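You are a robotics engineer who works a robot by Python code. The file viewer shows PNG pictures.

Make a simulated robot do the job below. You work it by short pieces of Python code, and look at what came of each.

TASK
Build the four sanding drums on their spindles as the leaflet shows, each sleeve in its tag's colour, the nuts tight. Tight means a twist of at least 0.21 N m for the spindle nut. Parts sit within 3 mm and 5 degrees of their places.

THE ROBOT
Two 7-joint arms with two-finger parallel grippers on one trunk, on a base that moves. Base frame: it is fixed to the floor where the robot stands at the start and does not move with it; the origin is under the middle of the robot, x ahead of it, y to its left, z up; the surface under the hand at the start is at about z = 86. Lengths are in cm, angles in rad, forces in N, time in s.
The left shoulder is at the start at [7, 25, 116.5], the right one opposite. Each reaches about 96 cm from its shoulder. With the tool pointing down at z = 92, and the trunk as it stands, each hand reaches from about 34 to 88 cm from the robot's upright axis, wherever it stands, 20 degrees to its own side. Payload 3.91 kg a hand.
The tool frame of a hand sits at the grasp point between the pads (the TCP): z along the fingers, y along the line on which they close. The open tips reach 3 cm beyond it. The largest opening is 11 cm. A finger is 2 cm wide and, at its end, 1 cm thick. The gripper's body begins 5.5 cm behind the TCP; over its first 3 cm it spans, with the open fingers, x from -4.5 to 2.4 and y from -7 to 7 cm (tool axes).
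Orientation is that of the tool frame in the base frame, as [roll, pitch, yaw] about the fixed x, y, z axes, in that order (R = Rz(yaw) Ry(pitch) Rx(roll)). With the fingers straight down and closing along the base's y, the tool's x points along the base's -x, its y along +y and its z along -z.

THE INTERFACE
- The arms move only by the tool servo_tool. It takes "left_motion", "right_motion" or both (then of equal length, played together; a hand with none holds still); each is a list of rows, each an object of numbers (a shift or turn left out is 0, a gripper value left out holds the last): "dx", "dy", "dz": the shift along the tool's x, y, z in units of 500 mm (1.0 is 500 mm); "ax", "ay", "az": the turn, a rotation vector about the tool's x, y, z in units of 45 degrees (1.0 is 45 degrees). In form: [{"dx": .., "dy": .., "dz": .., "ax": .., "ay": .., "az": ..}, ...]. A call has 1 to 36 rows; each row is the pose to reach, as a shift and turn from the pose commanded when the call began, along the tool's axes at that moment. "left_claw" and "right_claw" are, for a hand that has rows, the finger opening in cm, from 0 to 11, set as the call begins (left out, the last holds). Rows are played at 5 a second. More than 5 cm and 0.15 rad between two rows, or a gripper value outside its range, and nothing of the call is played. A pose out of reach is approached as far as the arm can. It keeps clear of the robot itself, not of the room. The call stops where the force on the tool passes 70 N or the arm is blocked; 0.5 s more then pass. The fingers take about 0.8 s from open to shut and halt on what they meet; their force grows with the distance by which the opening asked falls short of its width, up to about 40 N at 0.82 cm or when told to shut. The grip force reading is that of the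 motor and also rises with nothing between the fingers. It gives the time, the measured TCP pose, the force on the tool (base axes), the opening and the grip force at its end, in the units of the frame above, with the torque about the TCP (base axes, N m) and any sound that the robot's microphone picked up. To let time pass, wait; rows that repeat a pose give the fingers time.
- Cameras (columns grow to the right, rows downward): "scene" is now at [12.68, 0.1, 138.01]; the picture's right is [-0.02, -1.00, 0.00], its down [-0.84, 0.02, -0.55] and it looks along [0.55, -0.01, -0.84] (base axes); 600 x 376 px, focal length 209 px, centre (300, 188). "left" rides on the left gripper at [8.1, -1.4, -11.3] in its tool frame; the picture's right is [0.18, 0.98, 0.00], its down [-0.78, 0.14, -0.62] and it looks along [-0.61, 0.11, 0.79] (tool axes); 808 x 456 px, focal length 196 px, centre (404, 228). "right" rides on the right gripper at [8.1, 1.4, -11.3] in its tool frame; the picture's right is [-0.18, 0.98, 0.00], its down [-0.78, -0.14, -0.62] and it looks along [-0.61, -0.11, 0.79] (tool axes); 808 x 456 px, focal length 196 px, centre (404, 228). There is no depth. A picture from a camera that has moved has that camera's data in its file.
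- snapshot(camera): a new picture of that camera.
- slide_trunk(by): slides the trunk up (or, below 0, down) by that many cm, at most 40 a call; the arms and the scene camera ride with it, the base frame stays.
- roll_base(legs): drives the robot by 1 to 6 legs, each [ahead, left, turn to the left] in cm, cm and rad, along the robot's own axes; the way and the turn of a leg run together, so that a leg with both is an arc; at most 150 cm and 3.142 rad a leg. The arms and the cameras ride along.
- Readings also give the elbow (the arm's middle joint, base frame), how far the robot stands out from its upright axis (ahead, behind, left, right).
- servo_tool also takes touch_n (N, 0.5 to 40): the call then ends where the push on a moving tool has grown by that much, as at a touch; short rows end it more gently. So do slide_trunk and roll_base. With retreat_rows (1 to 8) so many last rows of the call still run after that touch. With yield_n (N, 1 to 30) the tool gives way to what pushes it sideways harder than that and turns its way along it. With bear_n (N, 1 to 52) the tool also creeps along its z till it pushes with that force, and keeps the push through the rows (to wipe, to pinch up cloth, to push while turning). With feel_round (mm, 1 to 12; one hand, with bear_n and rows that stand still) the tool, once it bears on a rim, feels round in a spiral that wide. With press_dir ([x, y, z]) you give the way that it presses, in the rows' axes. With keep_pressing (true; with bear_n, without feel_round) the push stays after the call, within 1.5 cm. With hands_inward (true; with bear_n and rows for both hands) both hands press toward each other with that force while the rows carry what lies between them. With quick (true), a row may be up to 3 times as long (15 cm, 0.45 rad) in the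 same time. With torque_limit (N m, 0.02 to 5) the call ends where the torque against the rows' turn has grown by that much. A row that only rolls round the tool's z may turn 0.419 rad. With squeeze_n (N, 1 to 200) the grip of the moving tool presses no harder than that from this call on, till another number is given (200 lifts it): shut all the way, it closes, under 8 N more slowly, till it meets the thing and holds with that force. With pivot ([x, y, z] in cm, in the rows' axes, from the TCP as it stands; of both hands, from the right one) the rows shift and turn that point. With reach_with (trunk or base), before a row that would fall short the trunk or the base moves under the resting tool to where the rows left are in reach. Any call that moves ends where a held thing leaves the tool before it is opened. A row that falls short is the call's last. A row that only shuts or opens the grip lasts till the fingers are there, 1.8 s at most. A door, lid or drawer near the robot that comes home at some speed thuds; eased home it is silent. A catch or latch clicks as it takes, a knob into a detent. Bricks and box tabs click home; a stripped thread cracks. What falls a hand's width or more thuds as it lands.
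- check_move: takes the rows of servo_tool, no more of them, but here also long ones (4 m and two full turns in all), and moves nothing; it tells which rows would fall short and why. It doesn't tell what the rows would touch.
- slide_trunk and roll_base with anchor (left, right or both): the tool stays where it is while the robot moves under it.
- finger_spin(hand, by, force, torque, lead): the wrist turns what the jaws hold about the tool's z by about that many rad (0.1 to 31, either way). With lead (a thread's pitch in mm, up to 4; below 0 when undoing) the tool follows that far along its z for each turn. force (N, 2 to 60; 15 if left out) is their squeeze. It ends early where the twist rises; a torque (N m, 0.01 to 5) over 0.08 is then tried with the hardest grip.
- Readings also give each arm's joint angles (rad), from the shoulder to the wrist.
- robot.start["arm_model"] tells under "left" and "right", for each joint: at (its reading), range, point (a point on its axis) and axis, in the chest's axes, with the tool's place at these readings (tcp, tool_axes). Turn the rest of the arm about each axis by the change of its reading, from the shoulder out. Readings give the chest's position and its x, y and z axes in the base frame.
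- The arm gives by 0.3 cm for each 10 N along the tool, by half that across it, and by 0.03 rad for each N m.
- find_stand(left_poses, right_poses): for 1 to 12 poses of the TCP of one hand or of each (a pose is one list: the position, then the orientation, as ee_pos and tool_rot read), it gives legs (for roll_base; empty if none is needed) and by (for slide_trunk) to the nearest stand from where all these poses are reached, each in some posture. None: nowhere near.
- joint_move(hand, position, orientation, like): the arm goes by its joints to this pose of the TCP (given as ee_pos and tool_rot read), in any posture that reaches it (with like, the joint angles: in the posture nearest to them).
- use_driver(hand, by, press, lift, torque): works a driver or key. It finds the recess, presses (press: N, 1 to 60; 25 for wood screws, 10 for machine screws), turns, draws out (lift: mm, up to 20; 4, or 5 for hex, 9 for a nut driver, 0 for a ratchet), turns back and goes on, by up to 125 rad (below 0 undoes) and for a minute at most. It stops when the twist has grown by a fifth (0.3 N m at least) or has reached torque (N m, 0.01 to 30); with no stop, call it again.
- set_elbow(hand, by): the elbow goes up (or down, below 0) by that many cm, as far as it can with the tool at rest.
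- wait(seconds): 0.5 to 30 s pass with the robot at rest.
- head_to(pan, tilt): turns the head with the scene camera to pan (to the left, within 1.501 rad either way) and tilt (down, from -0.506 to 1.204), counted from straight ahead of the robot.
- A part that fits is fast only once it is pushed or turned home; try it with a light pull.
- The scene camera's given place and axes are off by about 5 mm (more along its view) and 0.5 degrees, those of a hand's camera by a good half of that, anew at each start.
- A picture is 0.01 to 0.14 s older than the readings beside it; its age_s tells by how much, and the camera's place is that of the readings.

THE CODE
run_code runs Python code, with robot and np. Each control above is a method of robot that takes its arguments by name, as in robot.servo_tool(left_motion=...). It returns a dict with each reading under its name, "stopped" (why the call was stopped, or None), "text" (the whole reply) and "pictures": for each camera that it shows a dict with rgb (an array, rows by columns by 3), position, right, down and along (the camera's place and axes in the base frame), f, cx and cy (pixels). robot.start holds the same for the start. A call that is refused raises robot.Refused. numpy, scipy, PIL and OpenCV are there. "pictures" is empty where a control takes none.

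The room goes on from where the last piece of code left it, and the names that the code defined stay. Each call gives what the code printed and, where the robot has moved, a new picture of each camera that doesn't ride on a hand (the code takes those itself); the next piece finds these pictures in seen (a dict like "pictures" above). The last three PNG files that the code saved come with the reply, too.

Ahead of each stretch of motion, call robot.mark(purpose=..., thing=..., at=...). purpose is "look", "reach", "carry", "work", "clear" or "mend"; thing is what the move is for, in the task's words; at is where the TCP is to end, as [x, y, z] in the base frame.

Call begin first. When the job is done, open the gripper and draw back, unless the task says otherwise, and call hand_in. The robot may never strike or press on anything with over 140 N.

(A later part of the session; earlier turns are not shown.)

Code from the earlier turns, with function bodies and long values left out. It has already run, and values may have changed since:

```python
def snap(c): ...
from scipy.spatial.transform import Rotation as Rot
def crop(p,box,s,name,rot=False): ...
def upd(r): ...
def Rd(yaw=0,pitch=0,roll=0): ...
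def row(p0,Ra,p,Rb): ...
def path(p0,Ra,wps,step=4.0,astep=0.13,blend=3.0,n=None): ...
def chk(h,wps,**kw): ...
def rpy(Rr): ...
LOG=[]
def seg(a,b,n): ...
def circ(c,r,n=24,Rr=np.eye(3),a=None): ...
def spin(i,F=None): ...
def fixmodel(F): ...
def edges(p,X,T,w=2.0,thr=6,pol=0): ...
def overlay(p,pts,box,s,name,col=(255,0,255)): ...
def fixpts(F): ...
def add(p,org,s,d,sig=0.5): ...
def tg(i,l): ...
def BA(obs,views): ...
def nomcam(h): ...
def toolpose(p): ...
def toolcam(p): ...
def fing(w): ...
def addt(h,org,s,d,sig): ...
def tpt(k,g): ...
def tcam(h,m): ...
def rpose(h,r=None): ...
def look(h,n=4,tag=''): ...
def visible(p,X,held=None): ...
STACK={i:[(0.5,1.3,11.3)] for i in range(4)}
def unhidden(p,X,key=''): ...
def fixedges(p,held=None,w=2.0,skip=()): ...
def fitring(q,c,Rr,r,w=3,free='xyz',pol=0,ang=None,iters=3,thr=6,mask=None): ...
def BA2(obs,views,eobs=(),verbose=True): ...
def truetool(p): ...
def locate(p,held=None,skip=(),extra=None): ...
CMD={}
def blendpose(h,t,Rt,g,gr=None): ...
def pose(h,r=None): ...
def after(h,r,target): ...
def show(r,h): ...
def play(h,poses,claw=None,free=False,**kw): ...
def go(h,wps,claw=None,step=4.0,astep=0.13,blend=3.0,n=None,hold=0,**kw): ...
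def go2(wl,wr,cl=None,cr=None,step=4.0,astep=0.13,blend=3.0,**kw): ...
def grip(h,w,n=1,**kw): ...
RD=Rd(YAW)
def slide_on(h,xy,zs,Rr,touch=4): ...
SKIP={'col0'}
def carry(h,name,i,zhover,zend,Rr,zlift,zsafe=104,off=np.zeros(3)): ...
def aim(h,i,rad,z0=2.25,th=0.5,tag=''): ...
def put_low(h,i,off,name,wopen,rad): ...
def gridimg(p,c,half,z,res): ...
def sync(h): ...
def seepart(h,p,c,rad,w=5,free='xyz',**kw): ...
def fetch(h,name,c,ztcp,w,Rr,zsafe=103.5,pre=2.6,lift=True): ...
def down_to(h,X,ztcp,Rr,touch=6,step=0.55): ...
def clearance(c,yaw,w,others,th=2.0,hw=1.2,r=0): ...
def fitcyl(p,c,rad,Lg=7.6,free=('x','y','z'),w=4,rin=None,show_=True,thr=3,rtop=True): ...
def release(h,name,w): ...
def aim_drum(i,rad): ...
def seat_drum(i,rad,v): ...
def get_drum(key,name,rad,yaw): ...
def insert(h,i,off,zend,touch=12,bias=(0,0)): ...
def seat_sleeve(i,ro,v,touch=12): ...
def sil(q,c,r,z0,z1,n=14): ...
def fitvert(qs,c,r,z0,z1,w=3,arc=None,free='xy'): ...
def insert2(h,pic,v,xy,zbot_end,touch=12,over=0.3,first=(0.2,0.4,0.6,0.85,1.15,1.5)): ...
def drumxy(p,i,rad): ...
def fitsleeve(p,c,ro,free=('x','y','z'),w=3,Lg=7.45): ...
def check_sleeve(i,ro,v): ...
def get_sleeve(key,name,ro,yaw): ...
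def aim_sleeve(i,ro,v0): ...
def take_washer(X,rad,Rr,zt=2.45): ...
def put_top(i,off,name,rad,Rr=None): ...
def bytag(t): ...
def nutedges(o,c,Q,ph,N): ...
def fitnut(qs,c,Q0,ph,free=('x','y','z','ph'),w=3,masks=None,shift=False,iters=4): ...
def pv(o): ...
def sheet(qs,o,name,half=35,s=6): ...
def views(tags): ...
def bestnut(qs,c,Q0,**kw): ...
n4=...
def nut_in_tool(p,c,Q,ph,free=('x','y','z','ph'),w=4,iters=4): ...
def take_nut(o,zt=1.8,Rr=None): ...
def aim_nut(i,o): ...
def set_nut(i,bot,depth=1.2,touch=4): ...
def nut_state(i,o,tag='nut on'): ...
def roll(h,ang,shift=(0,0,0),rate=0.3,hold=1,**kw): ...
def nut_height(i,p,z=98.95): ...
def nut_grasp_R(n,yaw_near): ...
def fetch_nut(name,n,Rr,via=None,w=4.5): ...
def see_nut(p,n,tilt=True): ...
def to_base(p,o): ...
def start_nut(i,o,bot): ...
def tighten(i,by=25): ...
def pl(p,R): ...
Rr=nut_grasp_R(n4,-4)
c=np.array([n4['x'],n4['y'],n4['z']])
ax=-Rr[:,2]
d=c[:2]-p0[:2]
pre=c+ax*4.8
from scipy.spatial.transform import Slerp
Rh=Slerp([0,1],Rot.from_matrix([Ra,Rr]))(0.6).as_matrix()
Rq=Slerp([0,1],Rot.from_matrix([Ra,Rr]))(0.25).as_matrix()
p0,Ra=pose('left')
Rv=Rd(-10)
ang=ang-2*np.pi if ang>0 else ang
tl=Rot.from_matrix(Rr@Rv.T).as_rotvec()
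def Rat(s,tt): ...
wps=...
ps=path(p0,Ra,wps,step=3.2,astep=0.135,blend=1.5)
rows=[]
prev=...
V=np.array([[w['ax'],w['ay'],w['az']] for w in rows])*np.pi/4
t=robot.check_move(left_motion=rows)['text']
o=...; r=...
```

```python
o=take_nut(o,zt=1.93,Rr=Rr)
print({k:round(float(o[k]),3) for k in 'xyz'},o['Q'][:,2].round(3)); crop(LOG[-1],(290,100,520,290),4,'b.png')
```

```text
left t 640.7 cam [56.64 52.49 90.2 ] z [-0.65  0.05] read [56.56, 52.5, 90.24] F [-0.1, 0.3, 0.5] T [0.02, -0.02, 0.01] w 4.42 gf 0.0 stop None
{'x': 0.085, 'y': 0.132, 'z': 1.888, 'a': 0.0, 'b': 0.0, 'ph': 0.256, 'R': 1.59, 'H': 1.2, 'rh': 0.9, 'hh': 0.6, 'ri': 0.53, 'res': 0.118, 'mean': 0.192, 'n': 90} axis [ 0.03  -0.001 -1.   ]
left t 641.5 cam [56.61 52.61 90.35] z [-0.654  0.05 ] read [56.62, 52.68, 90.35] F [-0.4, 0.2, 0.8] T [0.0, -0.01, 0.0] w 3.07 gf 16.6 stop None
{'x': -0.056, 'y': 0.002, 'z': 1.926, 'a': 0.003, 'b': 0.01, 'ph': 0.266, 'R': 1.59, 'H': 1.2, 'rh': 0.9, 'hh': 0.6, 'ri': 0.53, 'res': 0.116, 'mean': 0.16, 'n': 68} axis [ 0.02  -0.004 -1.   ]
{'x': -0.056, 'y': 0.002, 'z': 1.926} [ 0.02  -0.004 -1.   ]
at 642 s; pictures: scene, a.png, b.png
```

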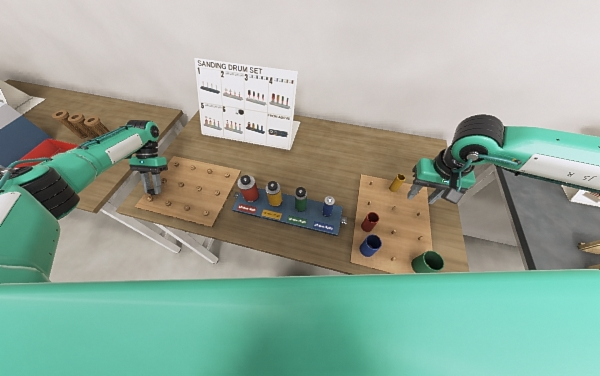

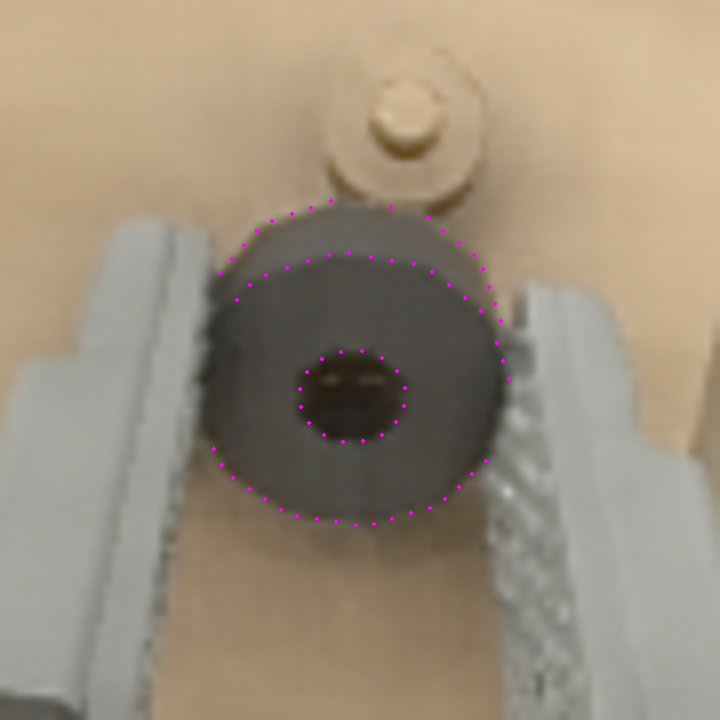

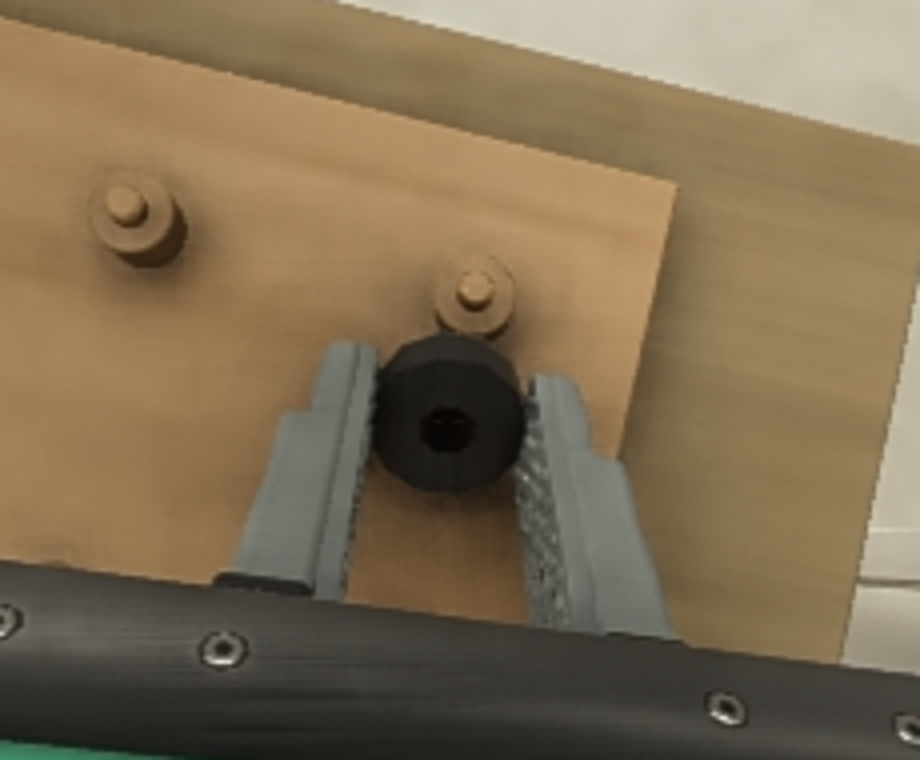

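```python
name='fourth spindle nut'
p0,Ra=pose('left'); sp=spin(3)-RD@np.array([o['x'],0,0]); zh=99.7+o['z']+1.8
S=Slerp([0,1],Rot.from_matrix([Ra,RD]))
wps=[((p0[0]+0.5,p0[1],94.5),Ra),((55,44,102),S(0.45).as_matrix()),((53,28,105.2),RD),((sp[0]+0.7,sp[1]+3,105.2),RD),((sp[0],sp[1],zh),RD)]
t=robot.check_move(left_motion=[row(p0,Ra,a,b) for a,b in wps])['text']; print(t)
if 'short' not in t:
    robot.mark(purpose='carry',thing=name,at=[float(sp[0]),float(sp[1]),101.0])
    r=go('left',wps,step=3.0,blend=1.5); print(r['left_joint angles'],r['left_elbow'])
    p,o=aim_nut(3,o)
```

```text
every row is in reach
left t 647.8 cam [ 45.03 -10.41 103.52] z [-0.003 -0.   ] read [45.0, -10.41, 103.59] F [0.1, -0.7, -0.2] T [-0.03, 0.01, 0.03] w 3.03 gf 23.3 stop None
[1.159, 0.089, -1.429, 1.749, 1.18, -1.731, 1.326] [43.82, 26.22, 117.35]
locate n 158 med 0.132 d [-0.0344 -0.014   0.0621  0.0001  0.0019  0.0004] tcp [ 45.08 -10.42 103.4 ] z [-0.0026  0.0018 -1.    ]
{'x': -0.086, 'y': 0.014, 'z': 1.963, 'a': -0.01, 'b': 0.004, 'ph': 0.276, 'R': 1.59, 'H': 1.2, 'rh': 0.9, 'hh': 0.6, 'ri': 0.53, 'res': 0.082, 'mean': 0.142, 'n': 69} axis [ 0.016  0.006 -1.   ]
bot [-0.115  0.003  3.763] spindle - hub [-0.219  0.171 -0.709]
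at 648 s; pictures: scene, a.png, b.png
```

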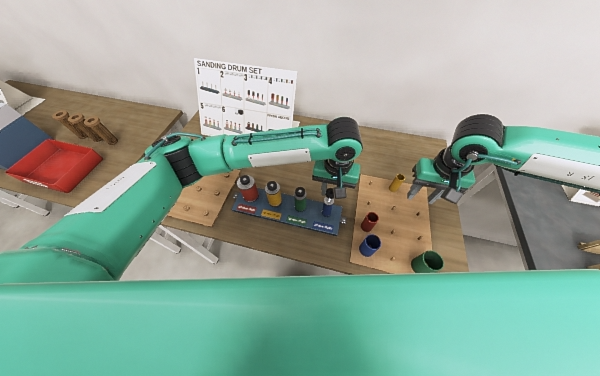

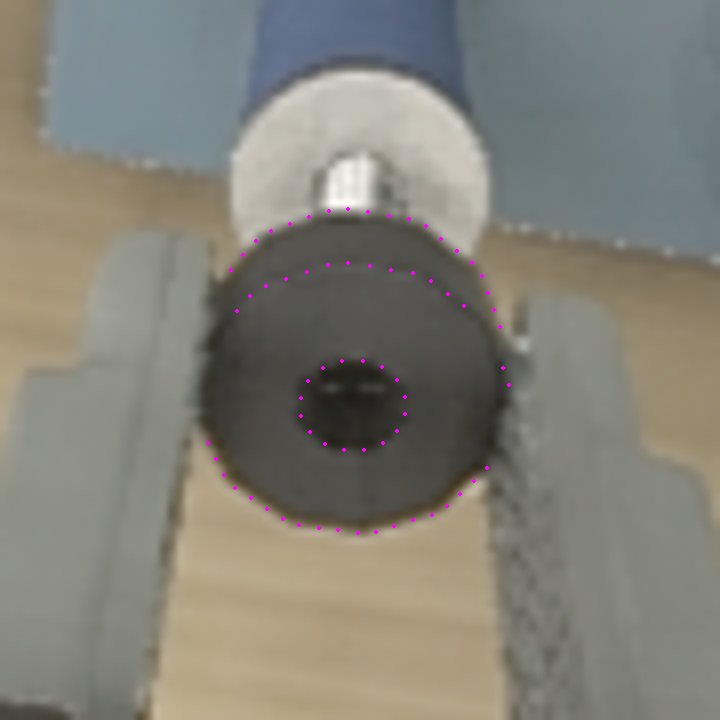

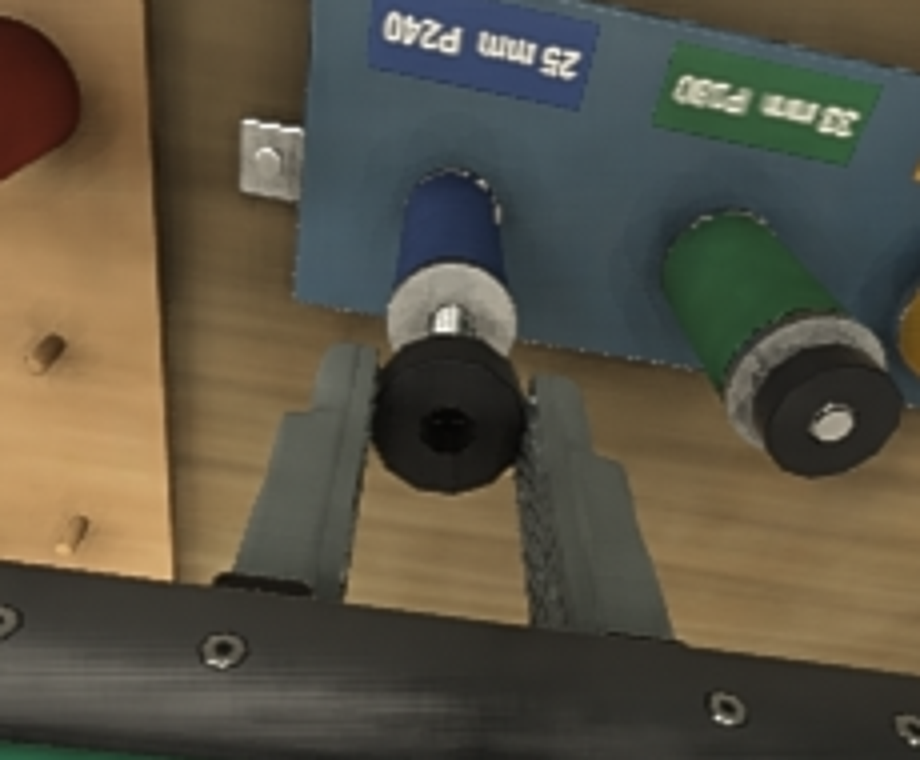

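```python
r=start_nut(3,o,np.array([-0.04,0.02,o['z']+1.8]))
```

```text
left t 649.9 cam [ 44.79 -10.18 102.57] z [-0.002  0.   ] read [44.75, -10.13, 102.6] F [0.5, -0.5, 0.0] T [-0.02, 0.01, 0.02] w 3.03 gf 23.7 stop stopped in row 8 (left hand): the force on the tool changed by as much as was asked; the commanded pose now lies on the row's line, as far along as the tool got
    ["stopped in row 8 (left hand): the force on the tool changed by as much as was asked; the commanded pose now lies on the row's line, as far along as the tool got"]
locate n 153 med 0.10400000000000001 d [ 0.0184 -0.0028  0.0053 -0.0002  0.0006  0.0005] tcp [ 44.84 -10.2  102.54] z [-0.0022  0.0019 -1.    ]
{'x': -0.076, 'y': 0.013, 'z': 1.946, 'a': 0.0, 'b': 0.0, 'ph': 0.274, 'R': 1.59, 'H': 1.2, 'rh': 0.9, 'hh': 0.6, 'ri': 0.53, 'res': 0.107, 'mean': 0.239, 'n': 68} axis [ 0.016  0.006 -1.   ]
nut top [ 44.909 -10.2   100.598] hub bottom z 98.8 spindle [ 44.965 -10.27   87.294]
err [ 0.06  -0.057]
left t 653.0 cam [ 44.85 -10.22 101.18] z [ 0.002 -0.003] read [44.95, -10.23, 101.09] F [2.7, 0.6, 6.5] T [-0.05, 0.0, 0.01] w 3.03 gf 23.5 stop None
["left joints allow a turn about the tool's z of: [1.396, -4.887]"] [1.36, 0.094, -1.691, 1.742, 1.332, -1.468, -1.607]
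at 653 s; pictures: scene, a.png, b.png
```

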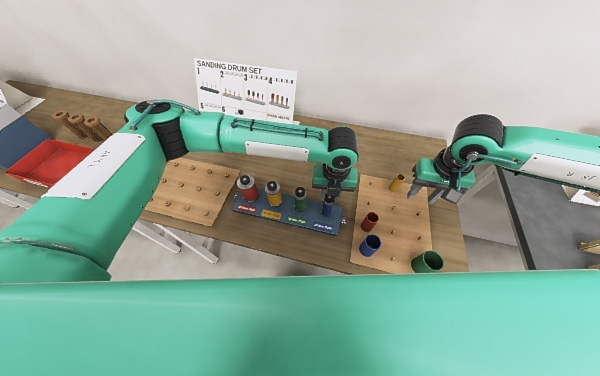

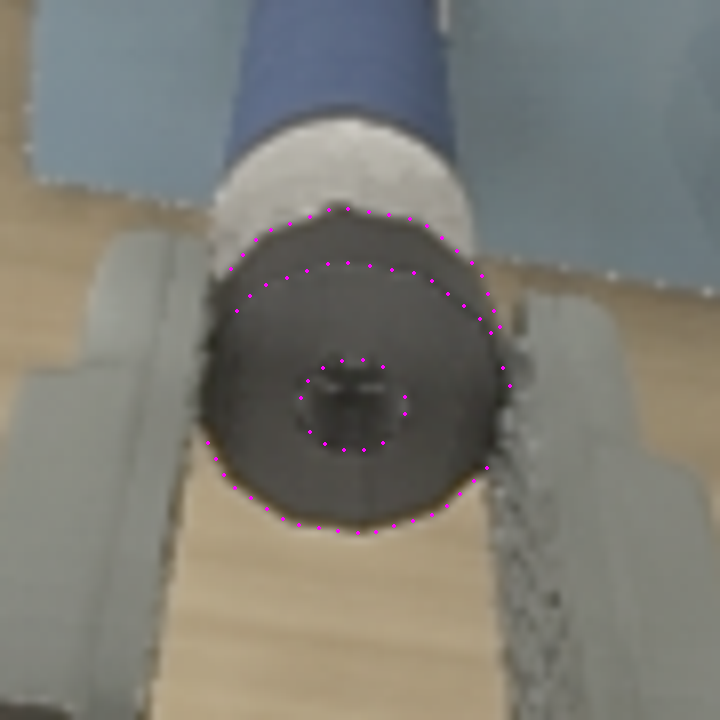

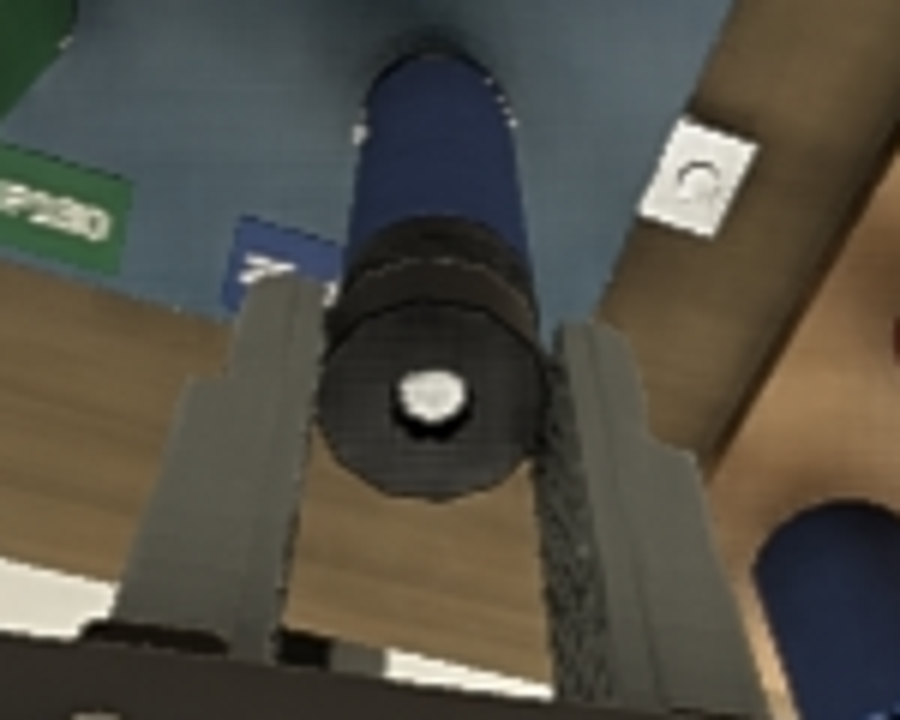

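```python
r=tighten(3)
```

```text
time: 713.2
left_ee_pos: [44.83, -10.17, 100.95]
left_tool_rot: [3.137, 0.008, -1.192]
left_mean force: [0.11, -0.05, -0.61]
left_grip_width: 4.74
left_joint angles: [1.278, 0.099, -1.62, 1.73, 1.276, -1.545, -2.691]
left_elbow: [45.32, 27.03, 121.56]
fingers rolled: 16.755
strokes: 6
time: 748.8
left_ee_pos: [44.77, -10.18, 100.71]
left_tool_rot: [-3.138, 0.018, -0.513]
left_mean force: [-0.09, 0.01, -0.18]
left_grip_width: 4.68
left_joint angles: [1.208, 0.096, -1.55, 1.723, 1.222, -1.62, -2.035]
left_elbow: [44.59, 26.47, 119.34]
fingers rolled: 5.585
strokes: 4
stopped: the twist at the wrist rose to the torque asked for
at 749 s; pictures: scene, b.png
```

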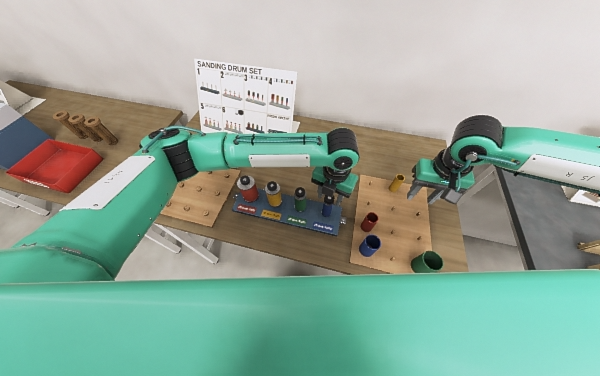

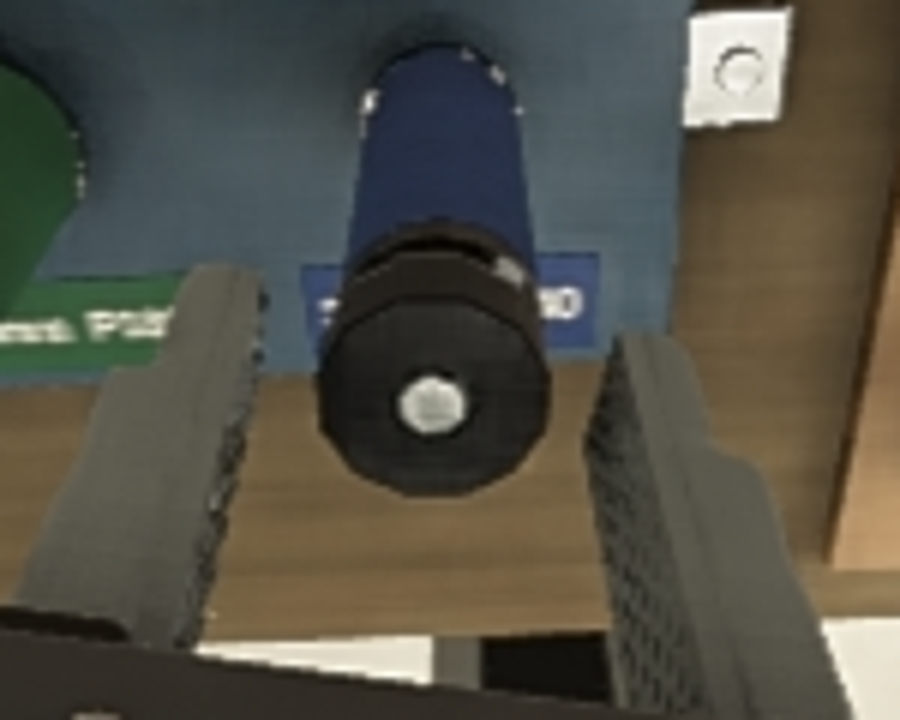

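```python
STACK[3].append((1.6,9.85,11.65)); SKIP.add('tip3')
p0,Ra=pose('left')
Rb=Ra@Rot.from_rotvec([0,0,-0.6]).as_matrix()
end=(46,24,111)
wps=[((p0[0],p0[1],106.5),Ra),((p0[0],p0[1]+8,110),Ra@Rot.from_rotvec([0,0,-0.15]).as_matrix()),(end,Rb)]
t=robot.check_move(left_motion=[row(p0,Ra,a,b) for a,b in wps])['text']; print(t)
if 'short' not in t:
    robot.mark(purpose='clear',thing='finished sanding drums',at=list(map(float,end)))
    r=go('left',wps,step=2.8,blend=1.5); print(r['left_joint angles'],r['left_elbow'])
    pl_=look('left',tag='final'); pr_=look('right',tag='final r'); ps_=snap('scene')
    from PIL import Image
    Image.fromarray(pl_['rgb'].astype(np.uint8)).resize((1616,912),Image.LANCZOS).save('a.png')
    Image.fromarray(pr_['rgb'].astype(np.uint8)).resize((1616,912),Image.LANCZOS).save('b.png')
    crop(ps_,(215,150,455,290),6,'c.png')
```

```text
every row is in reach
left t 753.2 cam [ 45.63  24.17 110.96] z [-0.011  0.007] read [45.63, 24.21, 110.95] F [-0.4, 0.2, 0.2] T [0.05, 0.03, 0.0] w 4.68 gf 0.2 stop None
[1.225, 0.983, -1.265, 2.197, 1.431, -1.703, -1.873] [29.64, 57.39, 125.75]
at 753 s; pictures: scene, a.png, b.png, c.png
```

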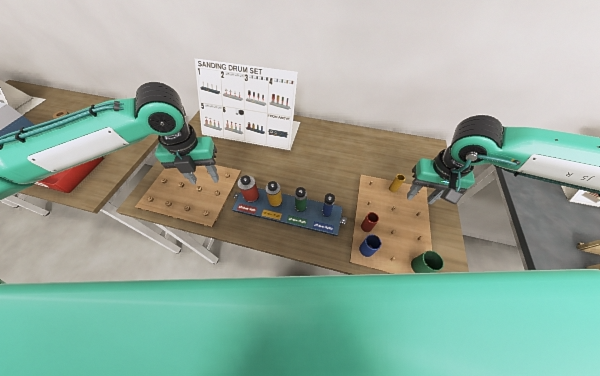

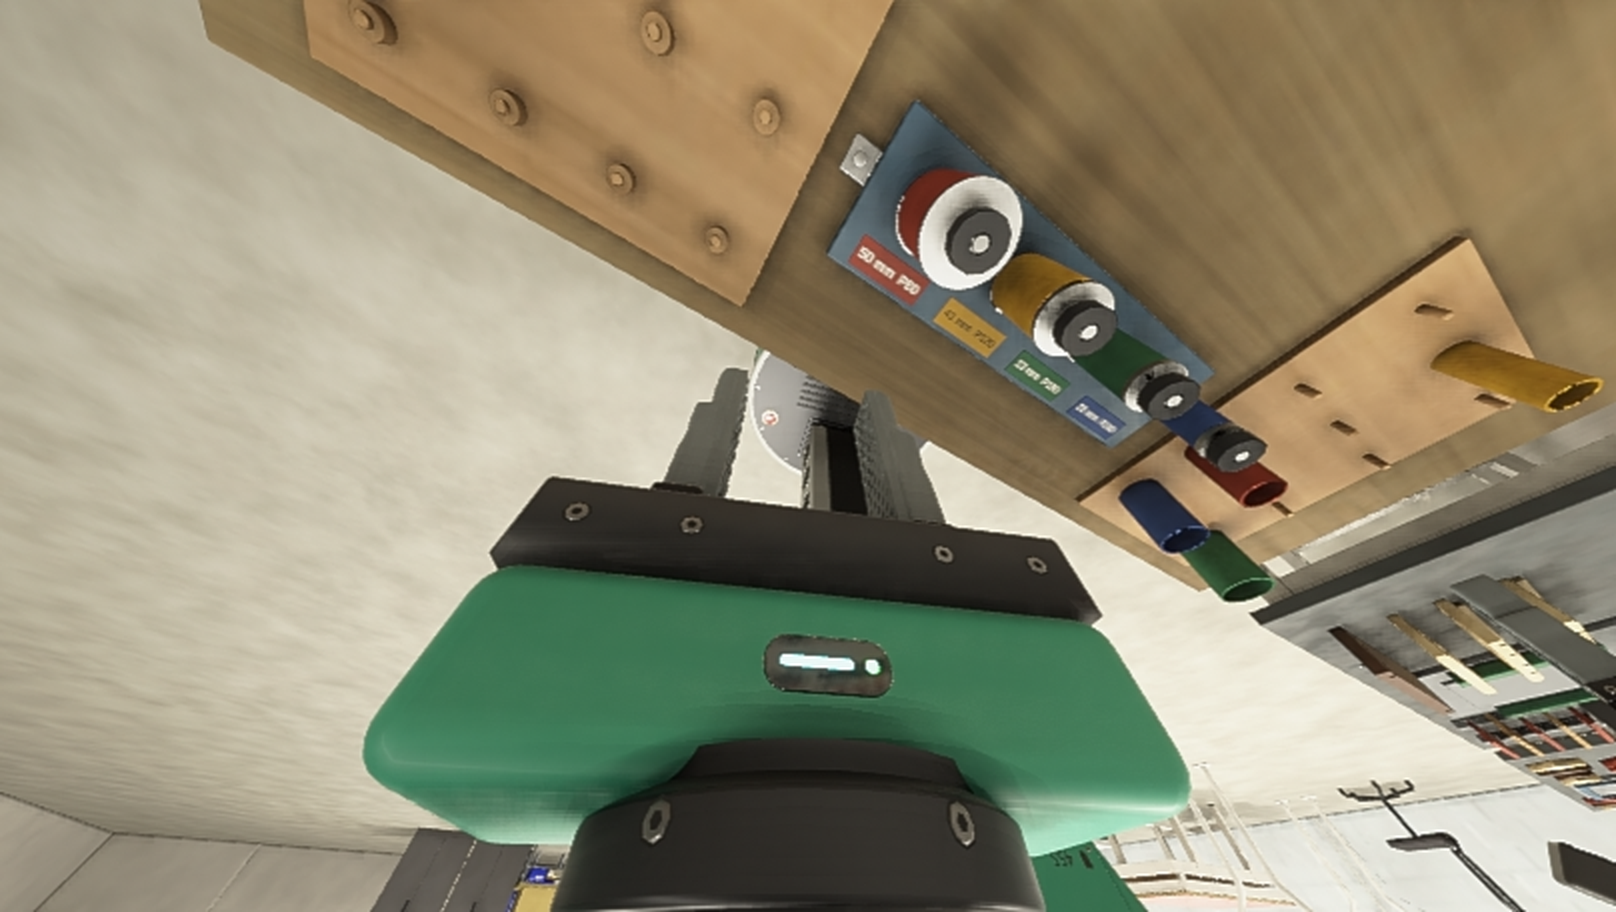

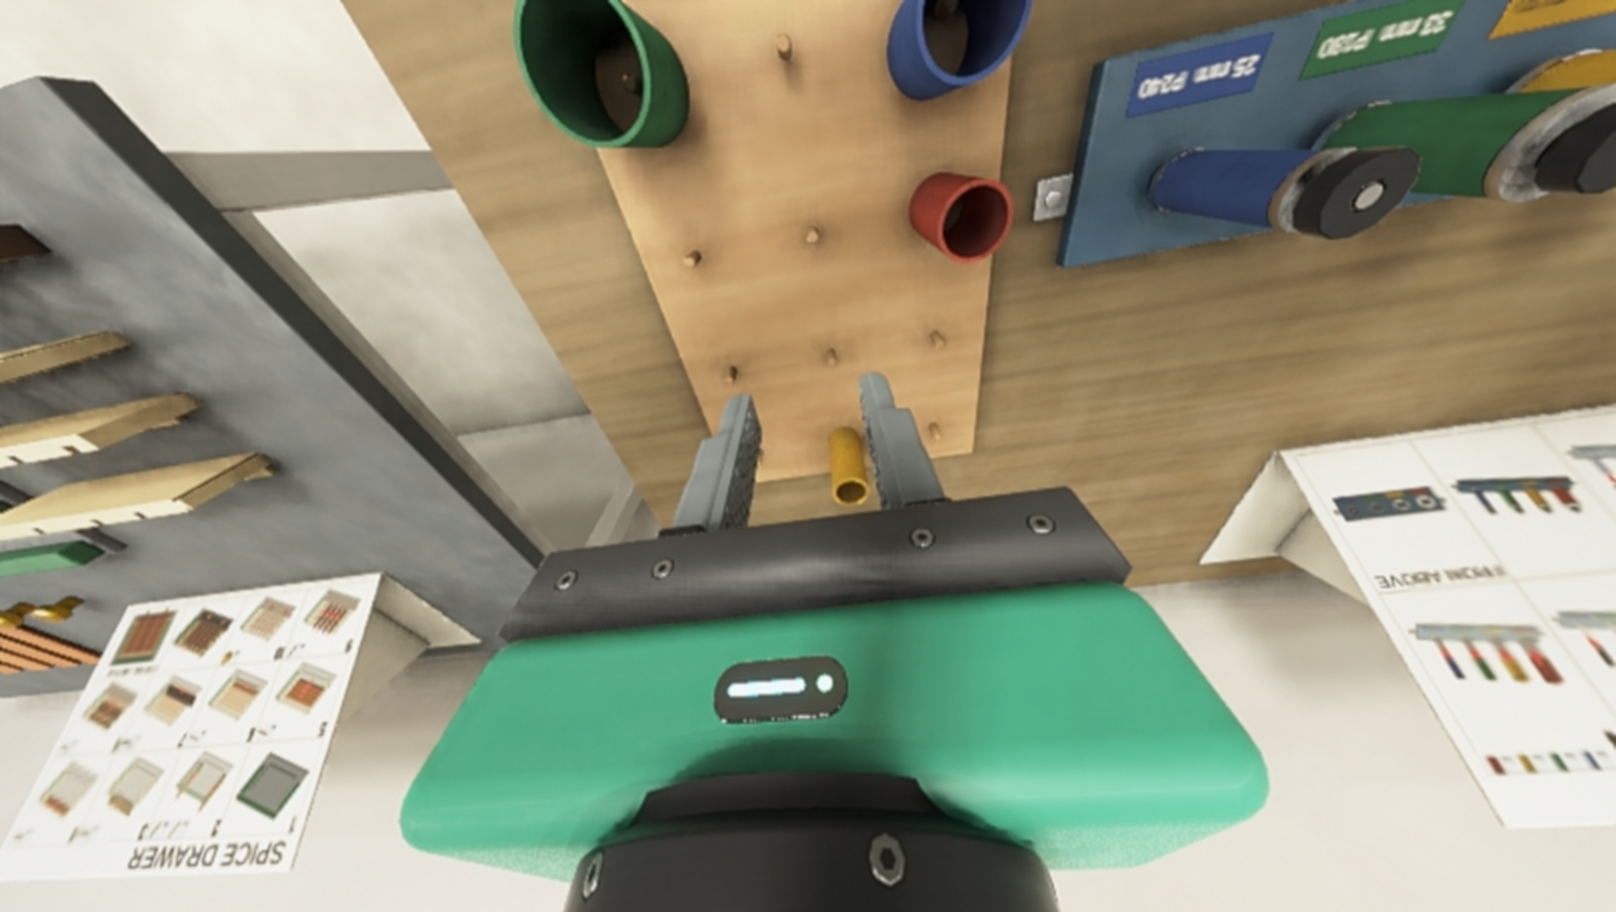

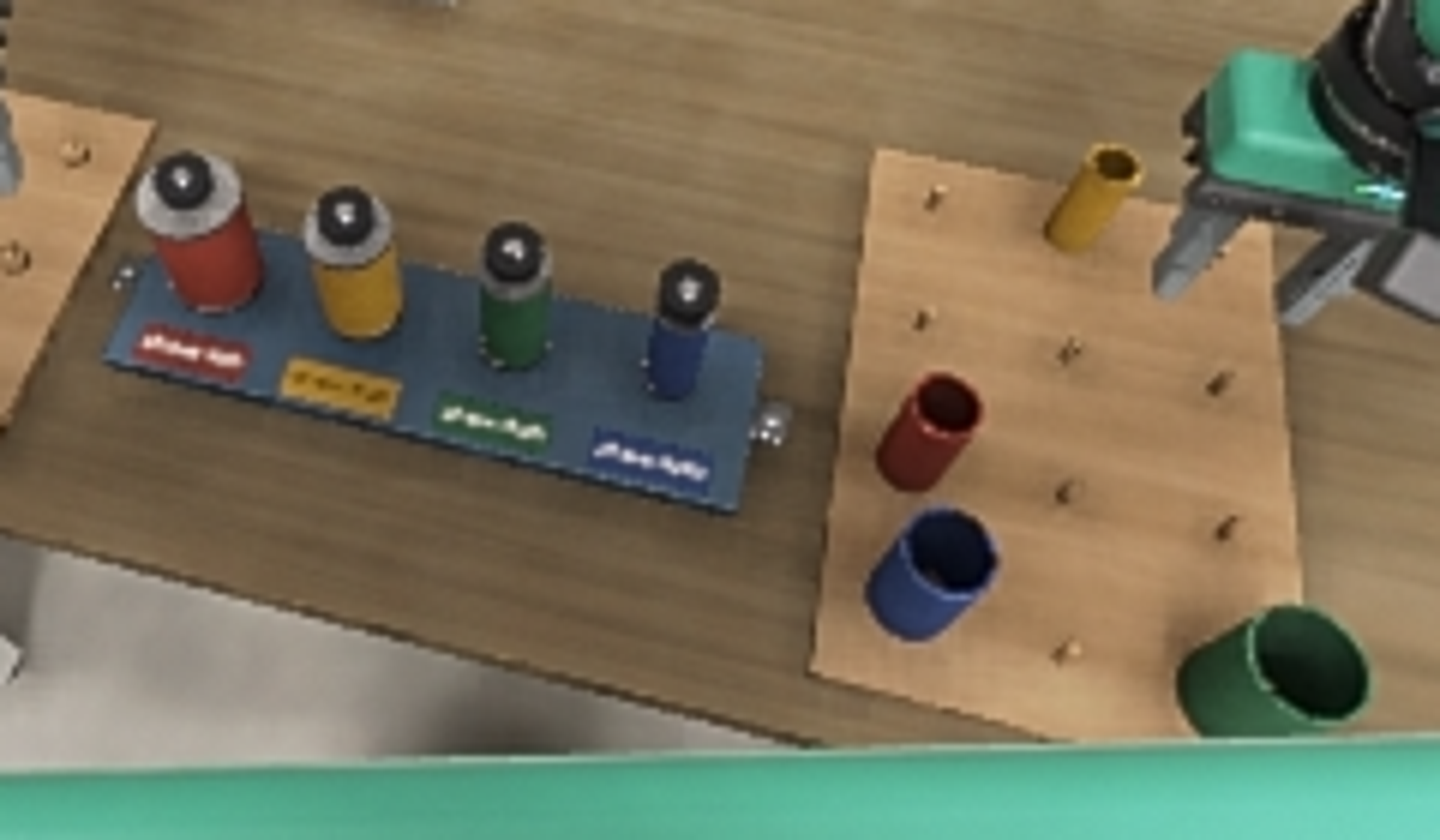

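```python
for i in range(4):
    ps_i=[p for p in LOG if p.get('tag')==f'after spin {i}']
    try:
        print(i,len(ps_i)); nut_height(i,ps_i[-1])
    except Exception as e: print('err',e)
crop(pl_,(430,70,650,250),6,'c.png')
```

```text
0 1
locate n 60 med 0.15600000000000003 d [ 0.0078 -0.0181  0.0228  0.0031  0.0006  0.0004] tcp [ 52.22  16.41 100.64] z [-0.0075 -0.0023 -1.    ]
{'x': 52.119, 'y': 16.506, 'z': 98.751, 'a': 0.0, 'b': 0.0, 'ph': 0.142, 'R': 1.59, 'H': 1.2, 'rh': 0.9, 'hh': 0.6, 'ri': 0.53, 'res': 0.127, 'mean': 0.239, 'n': 77} axis [0. 0. 1.]
tip {'x': 52.22, 'y': 16.458, 'z': 98.927, 'r': 0.405, 'a': 0.0, 'b': 0.0, 'res': 0.11, 'n': 72}
1 1
locate n 71 med 0.23199999999999998 d [ 0.1547 -0.3084  0.0924  0.0002  0.0026 -0.0009] tcp [ 50.     7.55 100.61] z [-0.0079  0.0038 -1.    ]
{'x': 49.845, 'y': 7.381, 'z': 98.551, 'a': 0.0, 'b': 0.0, 'ph': 0.097, 'R': 1.59, 'H': 1.2, 'rh': 0.9, 'hh': 0.6, 'ri': 0.53, 'res': 0.189, 'mean': 0.312, 'n': 81} axis [0. 0. 1.]
tip {'x': 49.963, 'y': 7.572, 'z': 98.927, 'r': 0.405, 'a': 0.0, 'b': 0.0, 'res': 0.11, 'n': 72}
2 1
locate n 64 med 0.328 d [ 0.0943 -0.0399 -0.1642  0.0054  0.0014 -0.0018] tcp [ 47.49  -1.44 100.65] z [-0.0033  0.003  -1.    ]
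{'x': 47.507, 'y': -1.42, 'z': 99.058, 'a': 0.0, 'b': 0.0, 'ph': -0.156, 'R': 1.59, 'H': 1.2, 'rh': 0.9, 'hh': 0.6, 'ri': 0.53, 'res': 0.151, 'mean': 0.257, 'n': 78} axis [0. 0. 1.]
tip {'x': 47.356, 'y': -1.386, 'z': 98.927, 'r': 0.405, 'a': 0.0, 'b': 0.0, 'res': 0.1, 'n': 72}
3 1
locate n 71 med 0.37200000000000005 d [ 0.052  -0.0707 -0.0954  0.0007 -0.0006  0.0045] tcp [ 44.94 -10.24 100.75] z [-0.0119  0.0078 -0.9999]
{'x': 45.003, 'y': -10.272, 'z': 98.971, 'a': 0.0, 'b': 0.0, 'ph': 0.445, 'R': 1.59, 'H': 1.2, 'rh': 0.9, 'hh': 0.6, 'ri': 0.53, 'res': 0.263, 'mean': 0.371, 'n': 73} axis [0. 0. 1.]
tip {'x': 44.921, 'y': -10.228, 'z': 98.927, 'r': 0.405, 'a': 0.0, 'b': 0.0, 'res': 0.15, 'n': 72}
at 753 s; pictures: a.png, c.png
```

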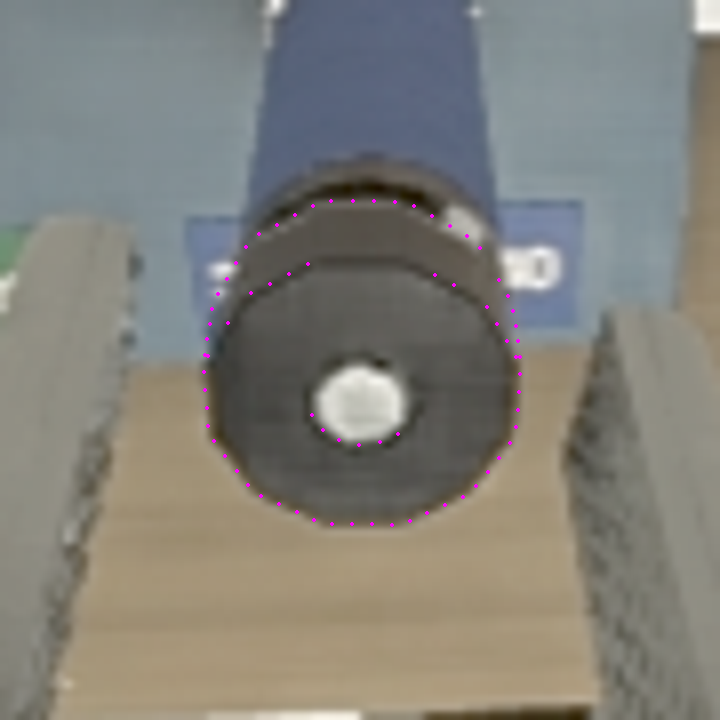

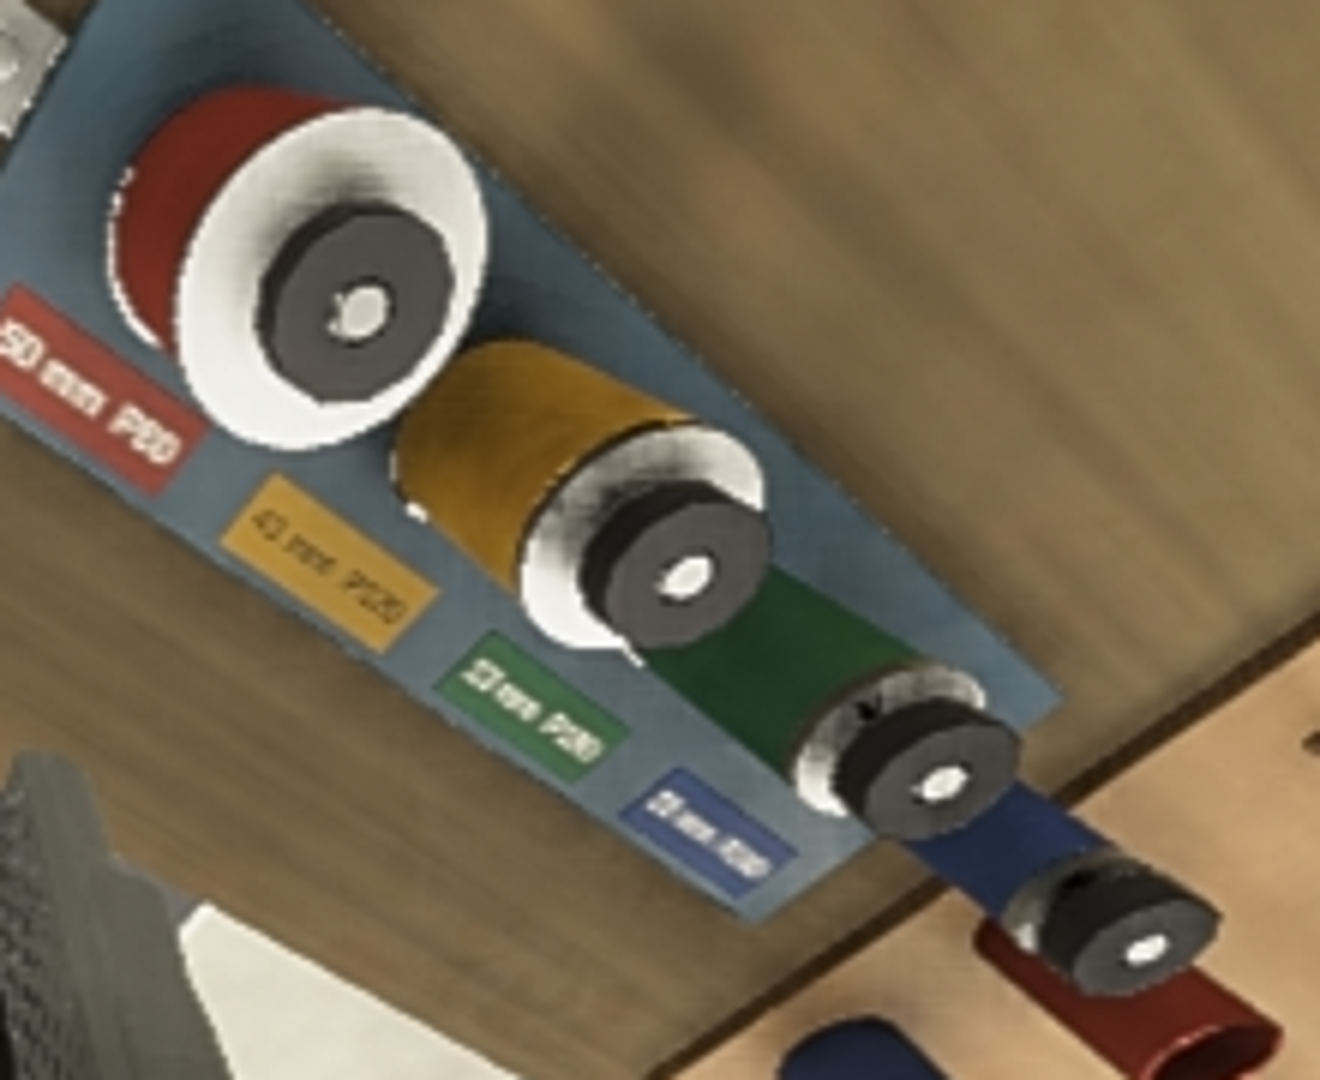

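Request:
hand_in()

```text
Handed in.
```

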